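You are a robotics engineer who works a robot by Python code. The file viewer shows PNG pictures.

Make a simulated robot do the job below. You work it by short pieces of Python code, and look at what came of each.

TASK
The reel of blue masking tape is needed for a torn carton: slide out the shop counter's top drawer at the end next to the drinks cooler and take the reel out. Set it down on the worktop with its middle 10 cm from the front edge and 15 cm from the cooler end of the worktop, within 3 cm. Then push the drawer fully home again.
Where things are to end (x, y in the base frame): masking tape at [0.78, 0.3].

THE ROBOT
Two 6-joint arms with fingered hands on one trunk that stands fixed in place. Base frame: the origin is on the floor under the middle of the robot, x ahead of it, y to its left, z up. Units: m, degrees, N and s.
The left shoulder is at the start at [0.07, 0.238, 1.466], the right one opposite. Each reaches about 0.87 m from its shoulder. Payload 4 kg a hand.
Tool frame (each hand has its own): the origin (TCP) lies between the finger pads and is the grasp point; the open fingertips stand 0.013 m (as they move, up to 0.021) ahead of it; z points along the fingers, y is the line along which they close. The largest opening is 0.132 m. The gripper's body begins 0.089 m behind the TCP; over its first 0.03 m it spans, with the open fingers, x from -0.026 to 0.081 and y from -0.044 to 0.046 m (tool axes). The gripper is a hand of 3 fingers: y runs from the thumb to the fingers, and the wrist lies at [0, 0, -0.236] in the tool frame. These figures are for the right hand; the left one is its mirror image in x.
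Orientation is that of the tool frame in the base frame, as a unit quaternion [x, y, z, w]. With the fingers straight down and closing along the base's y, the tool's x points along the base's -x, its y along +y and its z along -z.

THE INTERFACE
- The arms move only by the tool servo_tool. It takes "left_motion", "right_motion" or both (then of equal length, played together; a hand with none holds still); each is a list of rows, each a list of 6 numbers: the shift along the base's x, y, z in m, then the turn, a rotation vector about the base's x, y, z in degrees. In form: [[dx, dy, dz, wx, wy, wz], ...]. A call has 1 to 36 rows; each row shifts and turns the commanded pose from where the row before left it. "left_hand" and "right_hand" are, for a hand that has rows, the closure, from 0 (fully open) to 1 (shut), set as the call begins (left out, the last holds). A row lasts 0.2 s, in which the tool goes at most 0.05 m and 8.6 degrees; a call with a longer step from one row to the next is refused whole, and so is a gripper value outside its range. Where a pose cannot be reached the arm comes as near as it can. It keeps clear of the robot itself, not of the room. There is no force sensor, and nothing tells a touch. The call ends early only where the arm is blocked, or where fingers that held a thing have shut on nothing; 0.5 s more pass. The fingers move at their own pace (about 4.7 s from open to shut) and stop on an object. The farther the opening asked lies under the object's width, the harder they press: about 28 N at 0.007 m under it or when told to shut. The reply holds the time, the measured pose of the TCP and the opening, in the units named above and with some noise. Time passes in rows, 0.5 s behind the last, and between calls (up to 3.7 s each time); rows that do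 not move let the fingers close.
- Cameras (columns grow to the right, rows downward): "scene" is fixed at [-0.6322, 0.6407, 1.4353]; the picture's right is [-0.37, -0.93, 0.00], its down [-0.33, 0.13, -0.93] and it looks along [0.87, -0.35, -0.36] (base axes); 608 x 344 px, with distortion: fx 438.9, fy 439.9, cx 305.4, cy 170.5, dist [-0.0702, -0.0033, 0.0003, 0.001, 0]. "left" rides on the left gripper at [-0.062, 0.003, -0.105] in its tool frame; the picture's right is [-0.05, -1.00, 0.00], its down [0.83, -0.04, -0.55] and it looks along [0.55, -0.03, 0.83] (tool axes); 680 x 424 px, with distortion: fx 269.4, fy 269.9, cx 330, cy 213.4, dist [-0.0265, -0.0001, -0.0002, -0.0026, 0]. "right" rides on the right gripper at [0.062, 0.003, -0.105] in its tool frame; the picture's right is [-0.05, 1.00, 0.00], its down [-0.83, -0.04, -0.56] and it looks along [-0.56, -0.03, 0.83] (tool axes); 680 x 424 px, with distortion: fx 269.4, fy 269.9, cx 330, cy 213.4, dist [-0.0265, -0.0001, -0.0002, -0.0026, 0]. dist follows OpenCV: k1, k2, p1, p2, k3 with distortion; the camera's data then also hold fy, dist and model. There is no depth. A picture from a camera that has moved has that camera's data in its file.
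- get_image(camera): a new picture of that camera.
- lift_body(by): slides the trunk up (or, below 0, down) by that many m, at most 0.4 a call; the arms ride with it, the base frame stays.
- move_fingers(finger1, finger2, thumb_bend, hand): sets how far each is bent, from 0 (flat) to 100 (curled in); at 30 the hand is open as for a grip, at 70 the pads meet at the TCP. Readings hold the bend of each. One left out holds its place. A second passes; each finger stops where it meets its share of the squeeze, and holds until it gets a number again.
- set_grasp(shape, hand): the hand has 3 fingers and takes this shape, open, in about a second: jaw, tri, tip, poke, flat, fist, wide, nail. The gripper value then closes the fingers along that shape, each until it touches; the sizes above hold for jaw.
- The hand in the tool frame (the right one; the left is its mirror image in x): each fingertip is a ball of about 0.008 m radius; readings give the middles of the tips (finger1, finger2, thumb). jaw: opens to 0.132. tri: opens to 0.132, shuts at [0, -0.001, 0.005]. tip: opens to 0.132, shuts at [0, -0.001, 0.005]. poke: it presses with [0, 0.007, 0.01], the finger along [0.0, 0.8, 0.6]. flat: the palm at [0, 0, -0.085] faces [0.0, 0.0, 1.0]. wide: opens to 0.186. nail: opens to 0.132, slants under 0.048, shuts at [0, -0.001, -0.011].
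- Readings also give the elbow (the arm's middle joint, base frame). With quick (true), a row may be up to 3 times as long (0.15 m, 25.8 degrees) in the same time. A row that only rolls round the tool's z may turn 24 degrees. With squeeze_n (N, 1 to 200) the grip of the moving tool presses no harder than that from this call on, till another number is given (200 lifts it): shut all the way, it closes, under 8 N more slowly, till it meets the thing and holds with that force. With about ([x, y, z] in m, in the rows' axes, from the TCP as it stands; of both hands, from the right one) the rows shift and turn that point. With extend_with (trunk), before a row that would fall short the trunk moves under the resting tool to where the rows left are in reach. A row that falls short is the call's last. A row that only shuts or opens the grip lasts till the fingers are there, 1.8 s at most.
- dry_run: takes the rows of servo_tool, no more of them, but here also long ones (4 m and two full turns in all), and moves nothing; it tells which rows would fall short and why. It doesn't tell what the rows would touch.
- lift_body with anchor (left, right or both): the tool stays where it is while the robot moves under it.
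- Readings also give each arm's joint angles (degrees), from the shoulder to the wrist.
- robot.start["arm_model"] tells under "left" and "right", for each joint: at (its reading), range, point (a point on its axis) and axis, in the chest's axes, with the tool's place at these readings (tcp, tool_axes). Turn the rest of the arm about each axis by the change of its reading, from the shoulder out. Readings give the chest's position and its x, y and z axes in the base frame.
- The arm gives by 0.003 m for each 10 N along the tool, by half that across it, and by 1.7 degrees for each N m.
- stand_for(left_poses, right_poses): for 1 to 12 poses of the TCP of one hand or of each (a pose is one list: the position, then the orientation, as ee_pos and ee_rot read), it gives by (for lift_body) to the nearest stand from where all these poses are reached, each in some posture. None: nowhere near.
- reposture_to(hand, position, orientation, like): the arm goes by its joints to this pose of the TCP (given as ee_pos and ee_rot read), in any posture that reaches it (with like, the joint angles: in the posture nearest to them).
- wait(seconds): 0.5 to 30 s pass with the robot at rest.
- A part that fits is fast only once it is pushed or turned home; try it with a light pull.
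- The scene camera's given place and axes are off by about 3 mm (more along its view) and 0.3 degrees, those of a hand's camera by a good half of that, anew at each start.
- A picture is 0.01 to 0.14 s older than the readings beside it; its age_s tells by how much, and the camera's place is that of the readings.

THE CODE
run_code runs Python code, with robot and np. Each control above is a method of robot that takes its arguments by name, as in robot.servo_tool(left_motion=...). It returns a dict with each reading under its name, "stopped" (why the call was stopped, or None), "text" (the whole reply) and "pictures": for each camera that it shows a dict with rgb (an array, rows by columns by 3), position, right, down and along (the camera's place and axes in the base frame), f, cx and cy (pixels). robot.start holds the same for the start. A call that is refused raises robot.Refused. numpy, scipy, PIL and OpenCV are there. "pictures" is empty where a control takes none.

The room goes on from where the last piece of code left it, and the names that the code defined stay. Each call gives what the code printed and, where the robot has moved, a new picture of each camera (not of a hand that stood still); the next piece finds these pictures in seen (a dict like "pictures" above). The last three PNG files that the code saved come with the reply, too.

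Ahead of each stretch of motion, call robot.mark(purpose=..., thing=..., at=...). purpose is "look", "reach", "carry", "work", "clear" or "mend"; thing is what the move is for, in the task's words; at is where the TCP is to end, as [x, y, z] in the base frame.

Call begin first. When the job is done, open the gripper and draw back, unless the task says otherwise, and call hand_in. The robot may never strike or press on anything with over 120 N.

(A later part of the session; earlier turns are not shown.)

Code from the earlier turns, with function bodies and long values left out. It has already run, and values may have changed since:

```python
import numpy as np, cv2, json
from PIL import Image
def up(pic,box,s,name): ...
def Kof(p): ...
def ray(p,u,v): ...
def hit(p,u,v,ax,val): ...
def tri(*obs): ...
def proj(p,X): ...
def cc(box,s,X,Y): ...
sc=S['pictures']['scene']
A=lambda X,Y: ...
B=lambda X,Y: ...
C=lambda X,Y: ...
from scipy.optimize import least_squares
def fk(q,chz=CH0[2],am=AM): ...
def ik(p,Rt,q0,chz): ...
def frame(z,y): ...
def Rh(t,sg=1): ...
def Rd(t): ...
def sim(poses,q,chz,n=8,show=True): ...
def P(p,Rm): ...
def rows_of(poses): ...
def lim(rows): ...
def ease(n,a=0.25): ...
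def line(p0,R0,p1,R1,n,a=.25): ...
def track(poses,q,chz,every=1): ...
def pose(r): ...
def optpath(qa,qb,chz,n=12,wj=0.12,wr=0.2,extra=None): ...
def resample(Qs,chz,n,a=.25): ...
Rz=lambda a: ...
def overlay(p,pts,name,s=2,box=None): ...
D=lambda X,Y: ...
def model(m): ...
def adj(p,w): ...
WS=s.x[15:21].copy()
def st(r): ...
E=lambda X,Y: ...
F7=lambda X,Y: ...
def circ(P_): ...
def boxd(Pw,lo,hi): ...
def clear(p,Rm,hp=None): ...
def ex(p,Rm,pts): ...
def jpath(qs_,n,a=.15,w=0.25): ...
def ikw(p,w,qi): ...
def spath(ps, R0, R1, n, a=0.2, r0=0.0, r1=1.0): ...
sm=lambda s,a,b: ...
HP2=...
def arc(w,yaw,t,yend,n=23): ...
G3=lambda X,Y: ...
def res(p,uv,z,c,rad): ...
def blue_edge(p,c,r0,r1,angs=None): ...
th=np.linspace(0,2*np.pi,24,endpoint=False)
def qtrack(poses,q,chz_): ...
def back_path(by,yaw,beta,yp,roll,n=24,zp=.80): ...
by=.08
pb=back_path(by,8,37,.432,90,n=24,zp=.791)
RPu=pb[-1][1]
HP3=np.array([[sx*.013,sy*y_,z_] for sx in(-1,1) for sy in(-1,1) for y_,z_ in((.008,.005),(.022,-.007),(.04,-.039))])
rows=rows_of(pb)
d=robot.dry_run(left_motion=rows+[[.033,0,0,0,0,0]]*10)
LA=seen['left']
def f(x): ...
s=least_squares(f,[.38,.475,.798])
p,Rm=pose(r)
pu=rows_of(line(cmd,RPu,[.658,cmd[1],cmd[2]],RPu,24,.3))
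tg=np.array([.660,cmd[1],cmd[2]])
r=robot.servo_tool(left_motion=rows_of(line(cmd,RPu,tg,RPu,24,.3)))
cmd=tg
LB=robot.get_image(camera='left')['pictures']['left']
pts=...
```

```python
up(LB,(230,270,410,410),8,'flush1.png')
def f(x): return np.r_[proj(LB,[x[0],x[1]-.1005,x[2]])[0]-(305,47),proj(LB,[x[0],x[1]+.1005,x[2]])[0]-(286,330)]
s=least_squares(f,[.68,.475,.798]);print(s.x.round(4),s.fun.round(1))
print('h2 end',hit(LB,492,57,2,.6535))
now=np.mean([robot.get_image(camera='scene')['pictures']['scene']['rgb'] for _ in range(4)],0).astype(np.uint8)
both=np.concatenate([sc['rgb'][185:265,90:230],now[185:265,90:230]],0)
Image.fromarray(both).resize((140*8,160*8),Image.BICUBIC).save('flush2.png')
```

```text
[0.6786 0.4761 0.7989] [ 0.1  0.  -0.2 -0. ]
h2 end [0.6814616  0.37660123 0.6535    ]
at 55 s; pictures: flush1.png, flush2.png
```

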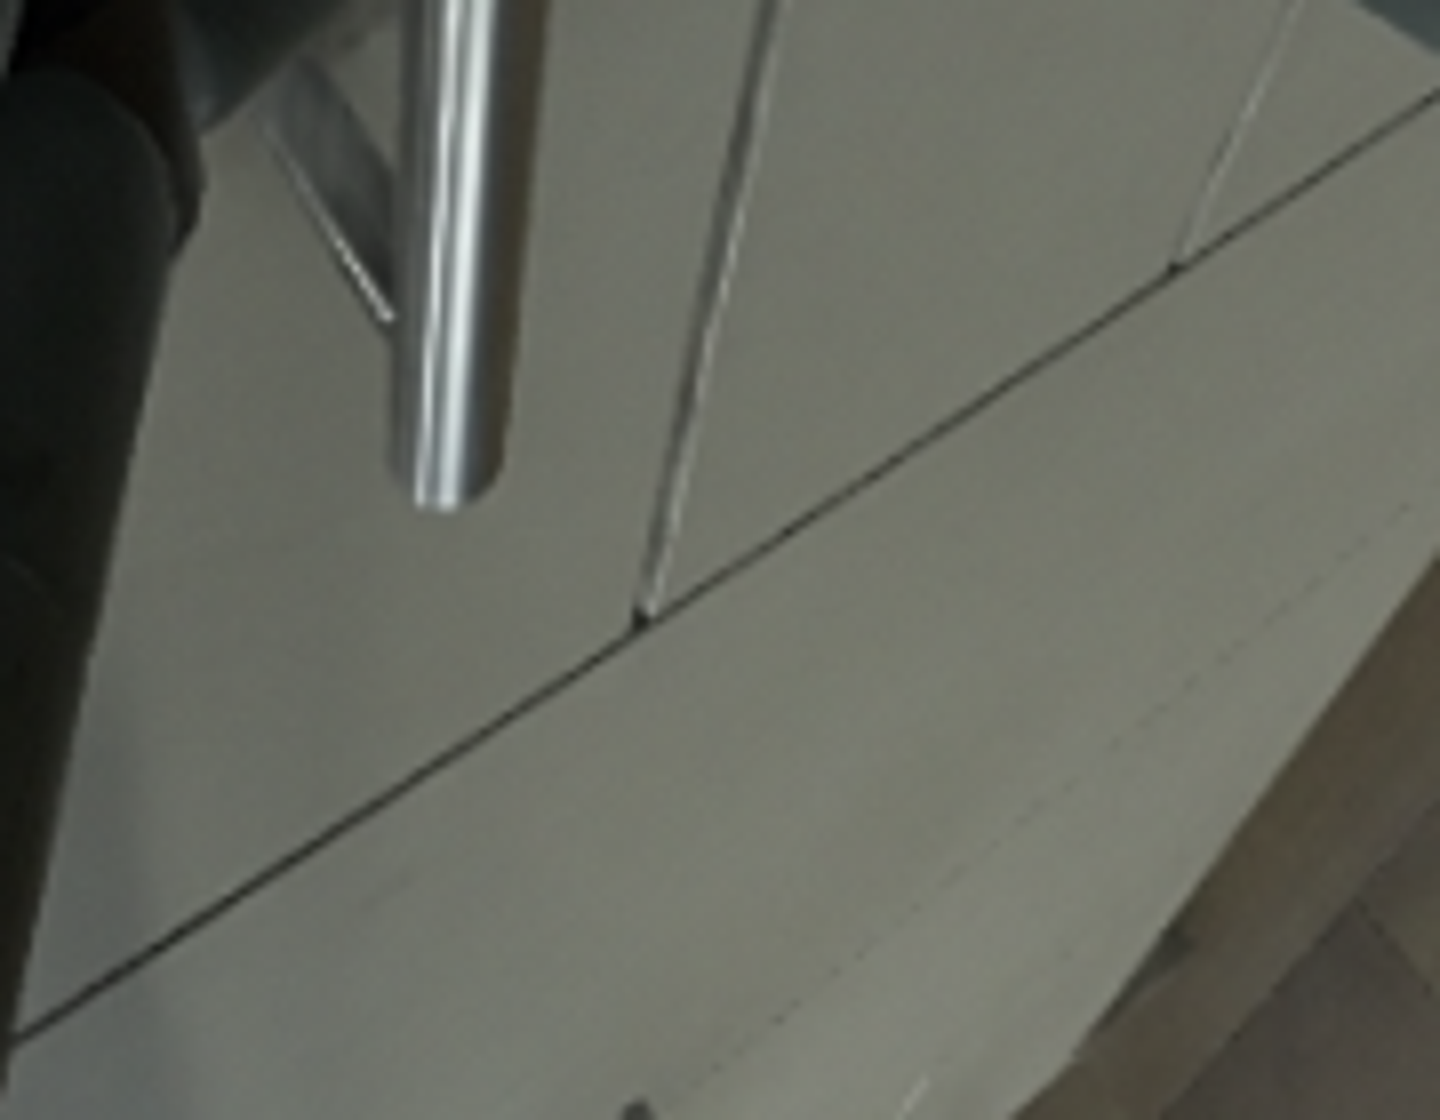

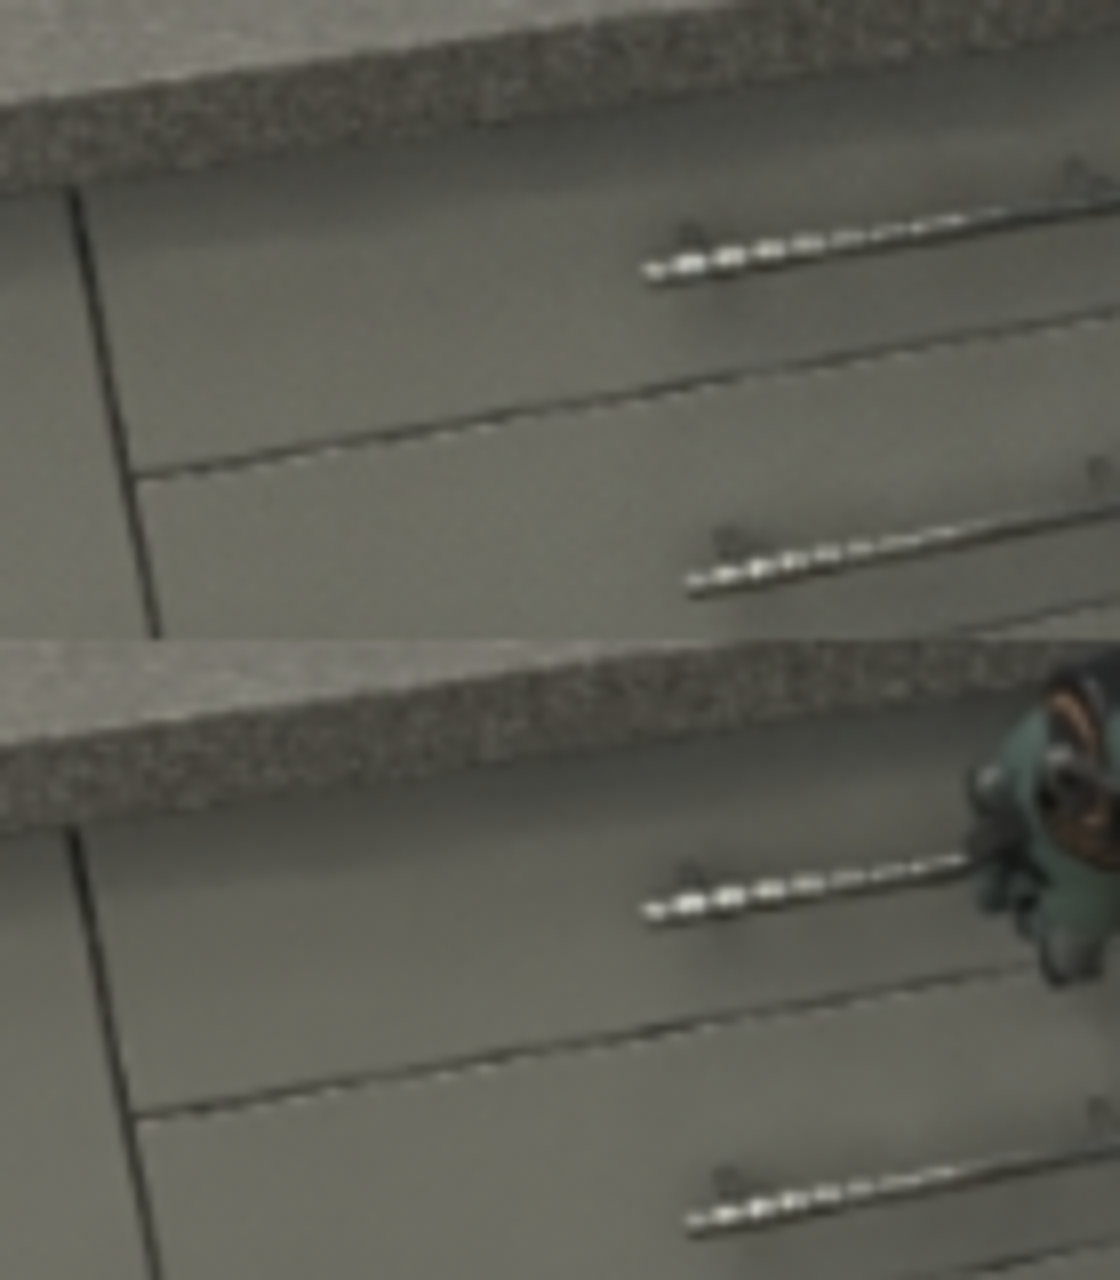

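View /workdir/runs/start0/home1.png

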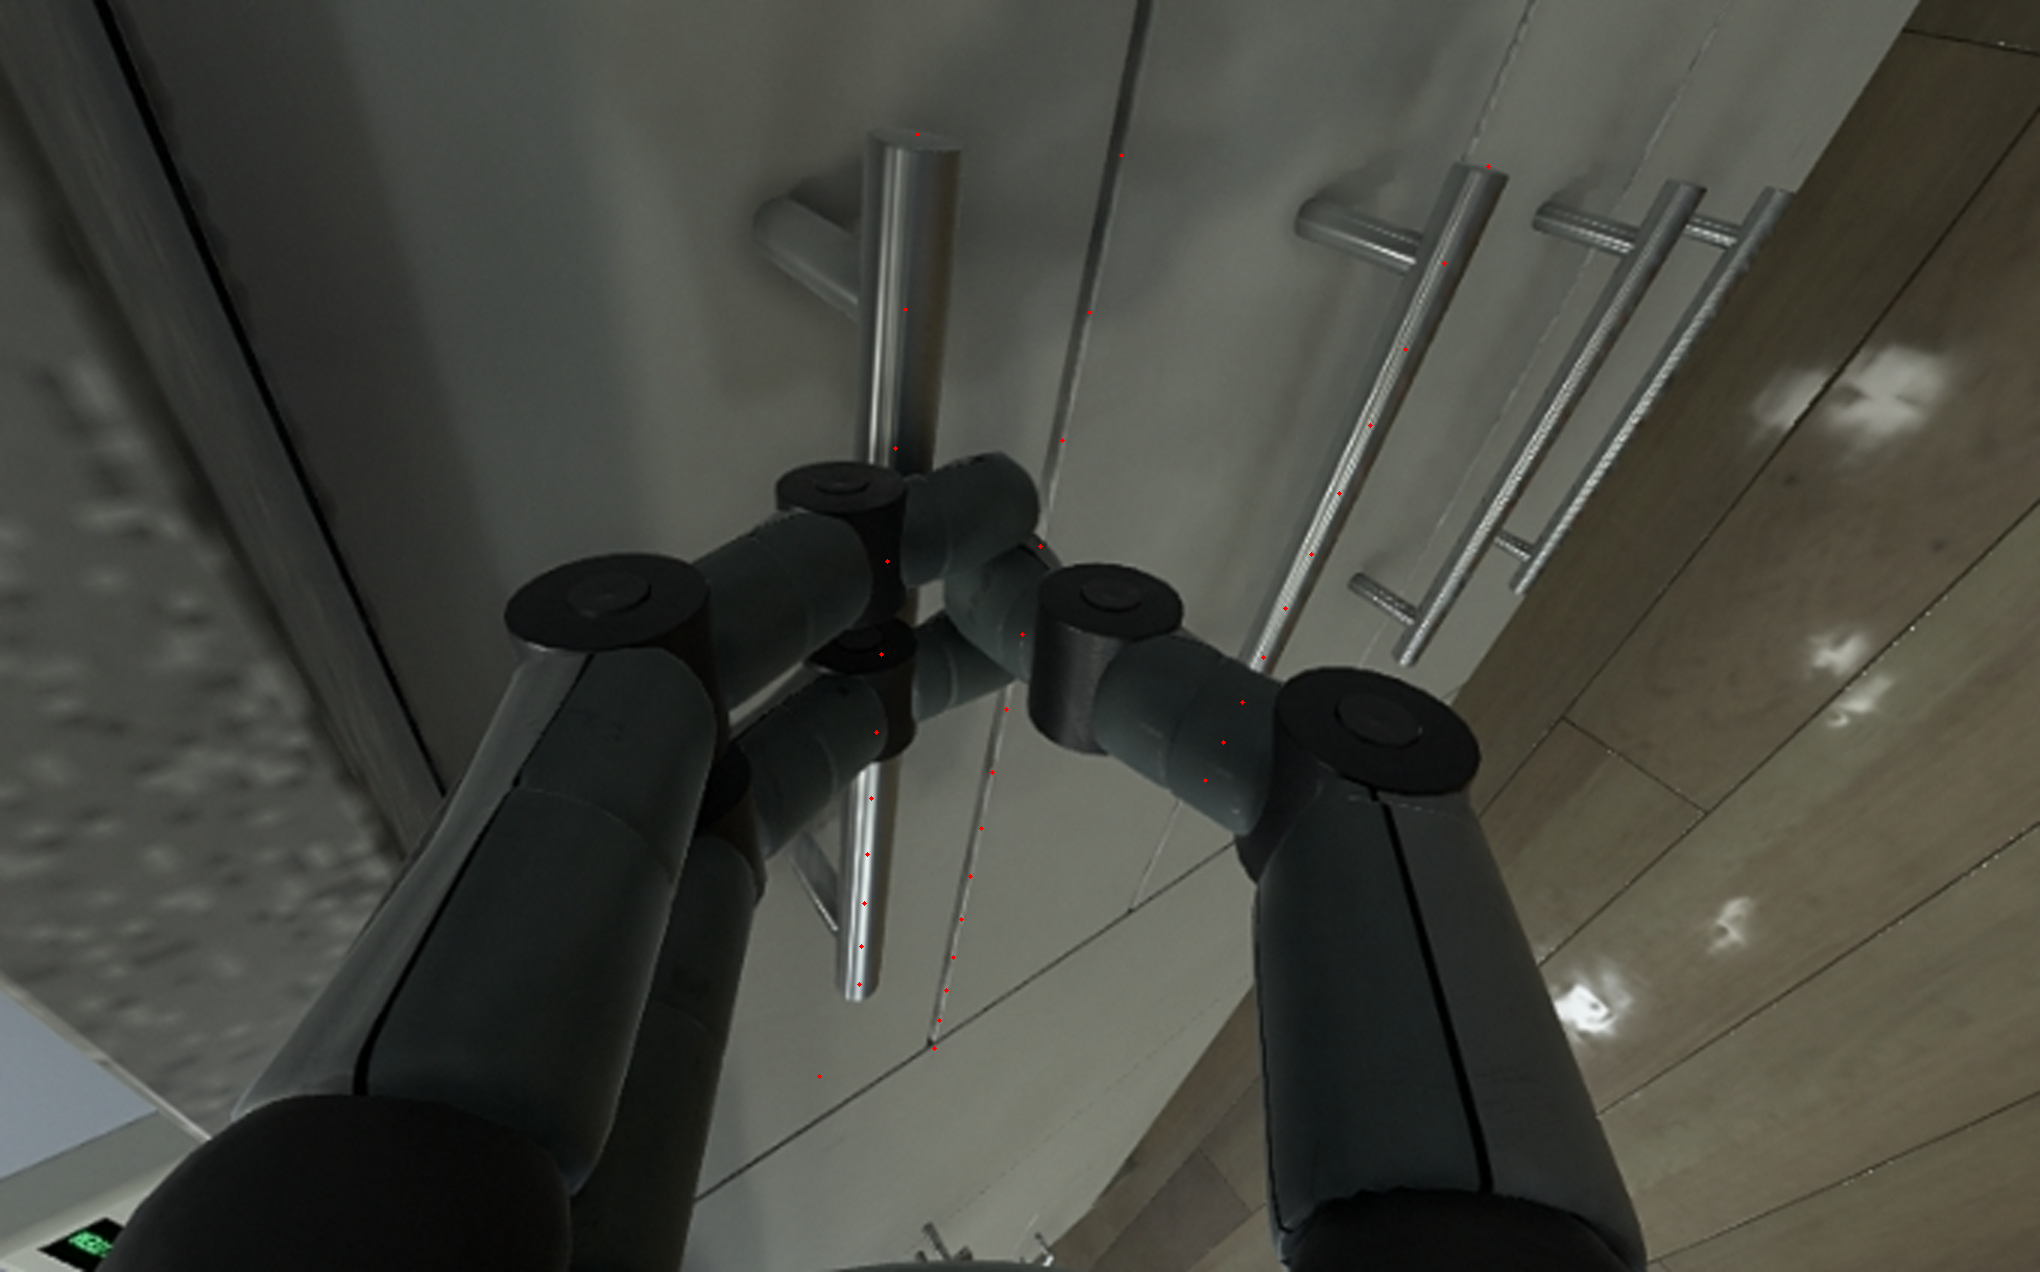

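```python
tg=cmd+[-.17,-.01,.03]
robot.mark(purpose='clear',thing='top drawer',at=tg.tolist())
rows=rows_of(line(cmd,RPu,tg,RPu,10,.15))
d=robot.dry_run(left_motion=rows);assert 'every row is in reach' in d['text']
r=robot.servo_tool(left_motion=rows,left_hand=0.0);st(r)
ims=[robot.get_image(camera='scene')['pictures']['scene'] for _ in range(4)]
now=np.mean([i['rgb'] for i in ims],0).astype(np.uint8)
both=np.concatenate([sc['rgb'][60:260,30:330],now[60:260,30:330]],0)
Image.fromarray(both).resize((1200,1600),Image.BICUBIC).save('final1.png')
s3=adj(ims[0],WS);s3['rgb']=now
overlay(s3,[[.78+.056*np.cos(a),.30+.056*np.sin(a),.936] for a in th],'final2.png',12,(215,135,305,190))
```

```text
{'stopped': None, 'clock': 57.8, 'left_ee_pos': [0.4892, 0.4233, 0.8213], 'left_ee_rot': [0.587, 0.676, 0.335, 0.294], 'left_grip_width': 0.1319, 'left_bend': [30.0, 30.0, 30.0], 'left_fingertips': [[-0.0119, 0.0742, 0.0051], [0.0122, 0.074, 0.0046], [-0.0004, -0.0753, 0.0039]], 'left_joint angles': [-21.7, 33.4, 0.0, 101.3, 7.0, -27.8, 30.8], 'chest position': [0.0018, 0.001, 1.3175]}
at 58 s; pictures: scene, left, final1.png, final2.png
```

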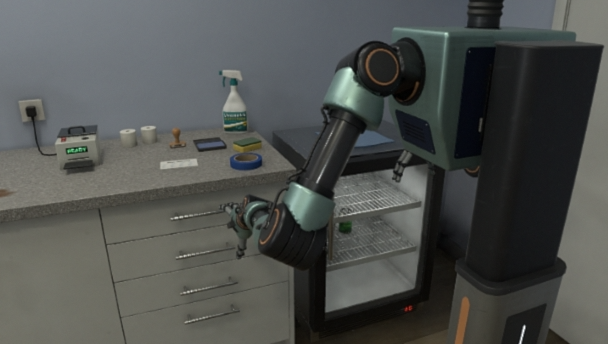

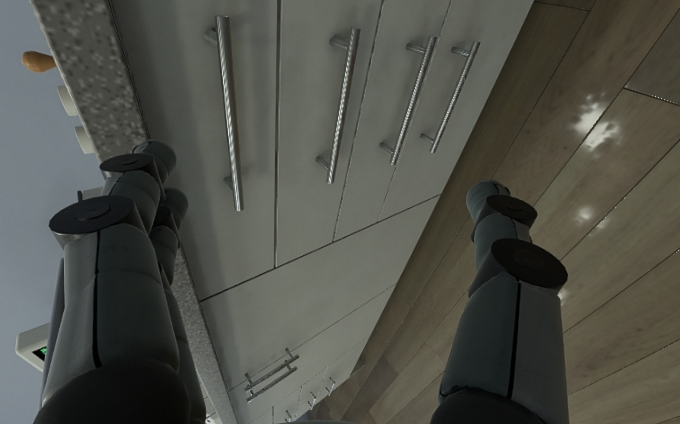

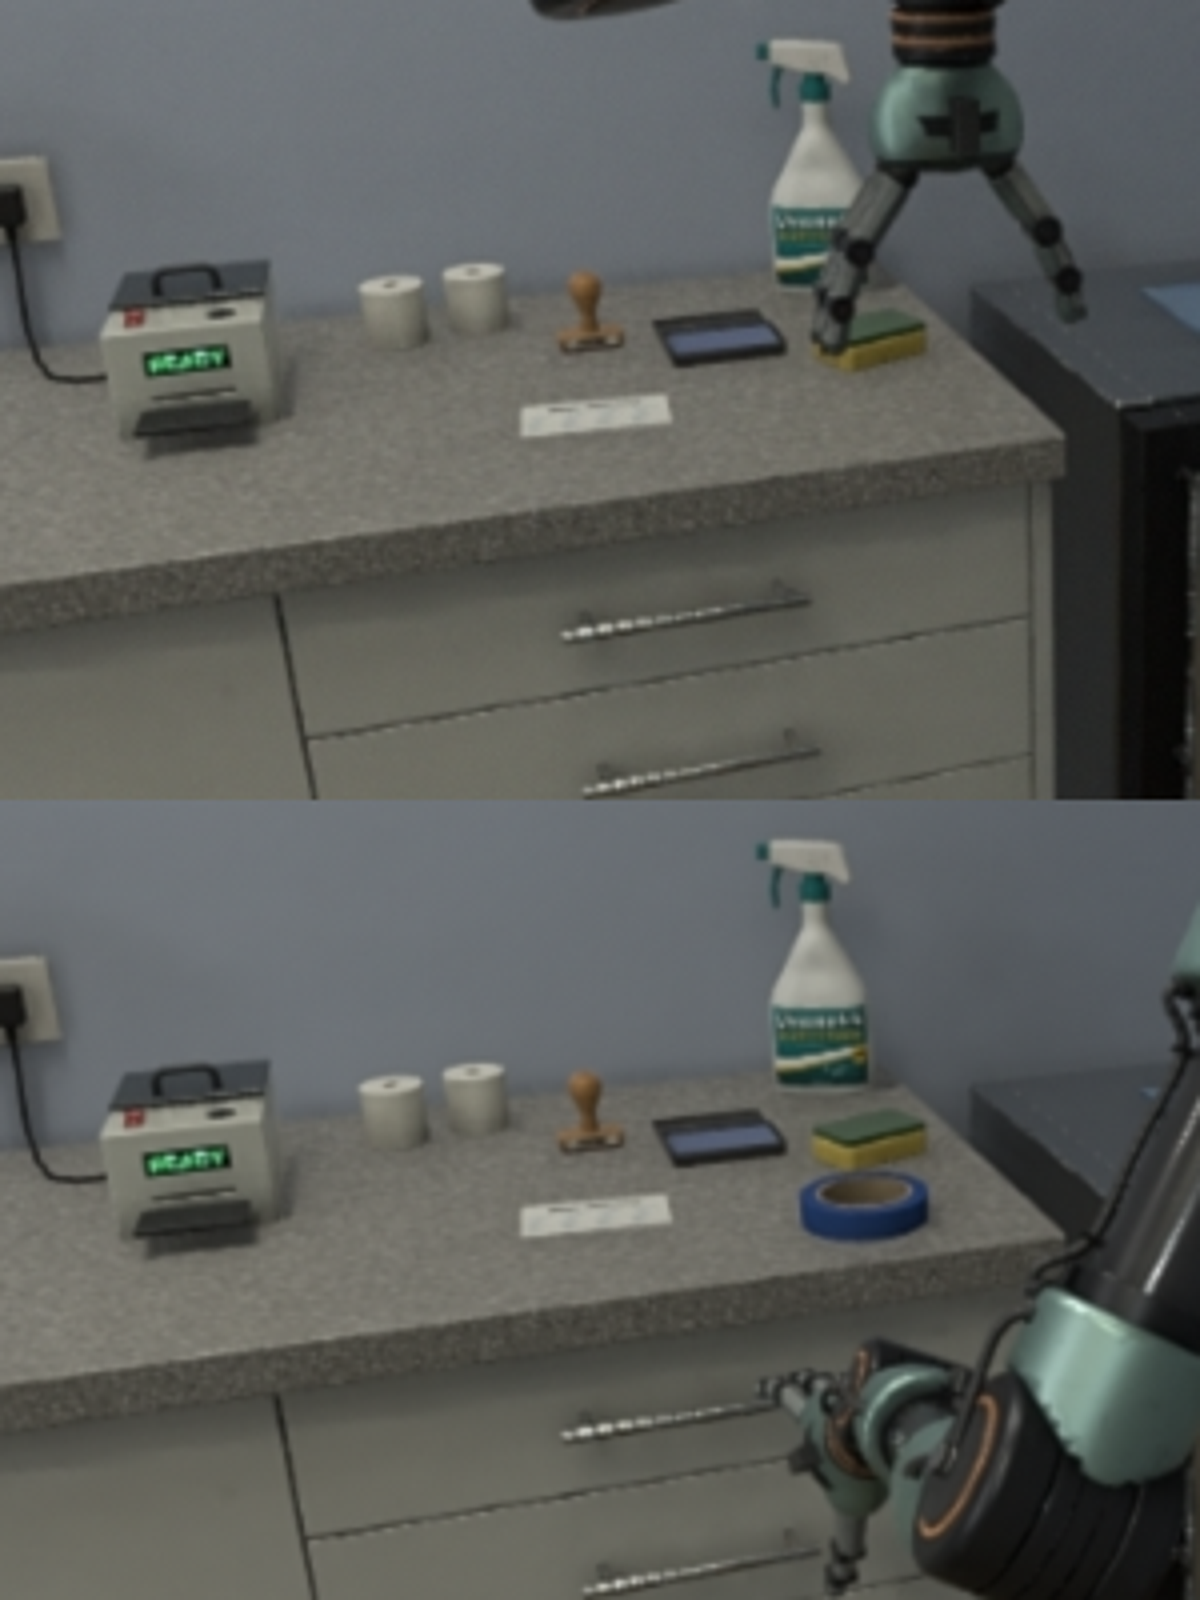

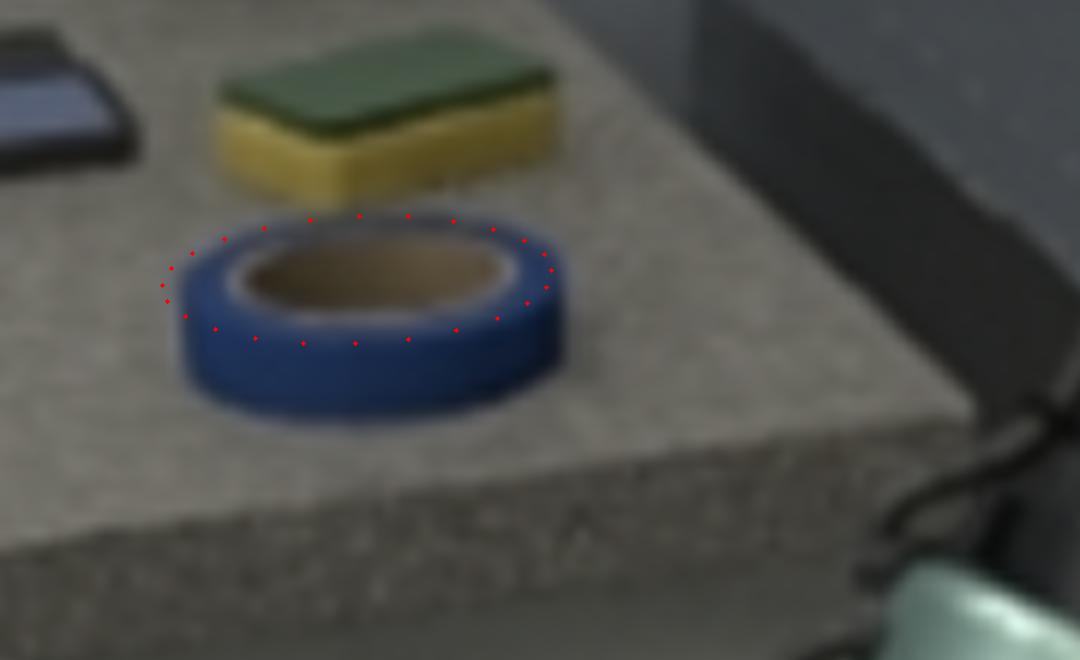

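Request:
hand_in()

```text
Handed in.
```

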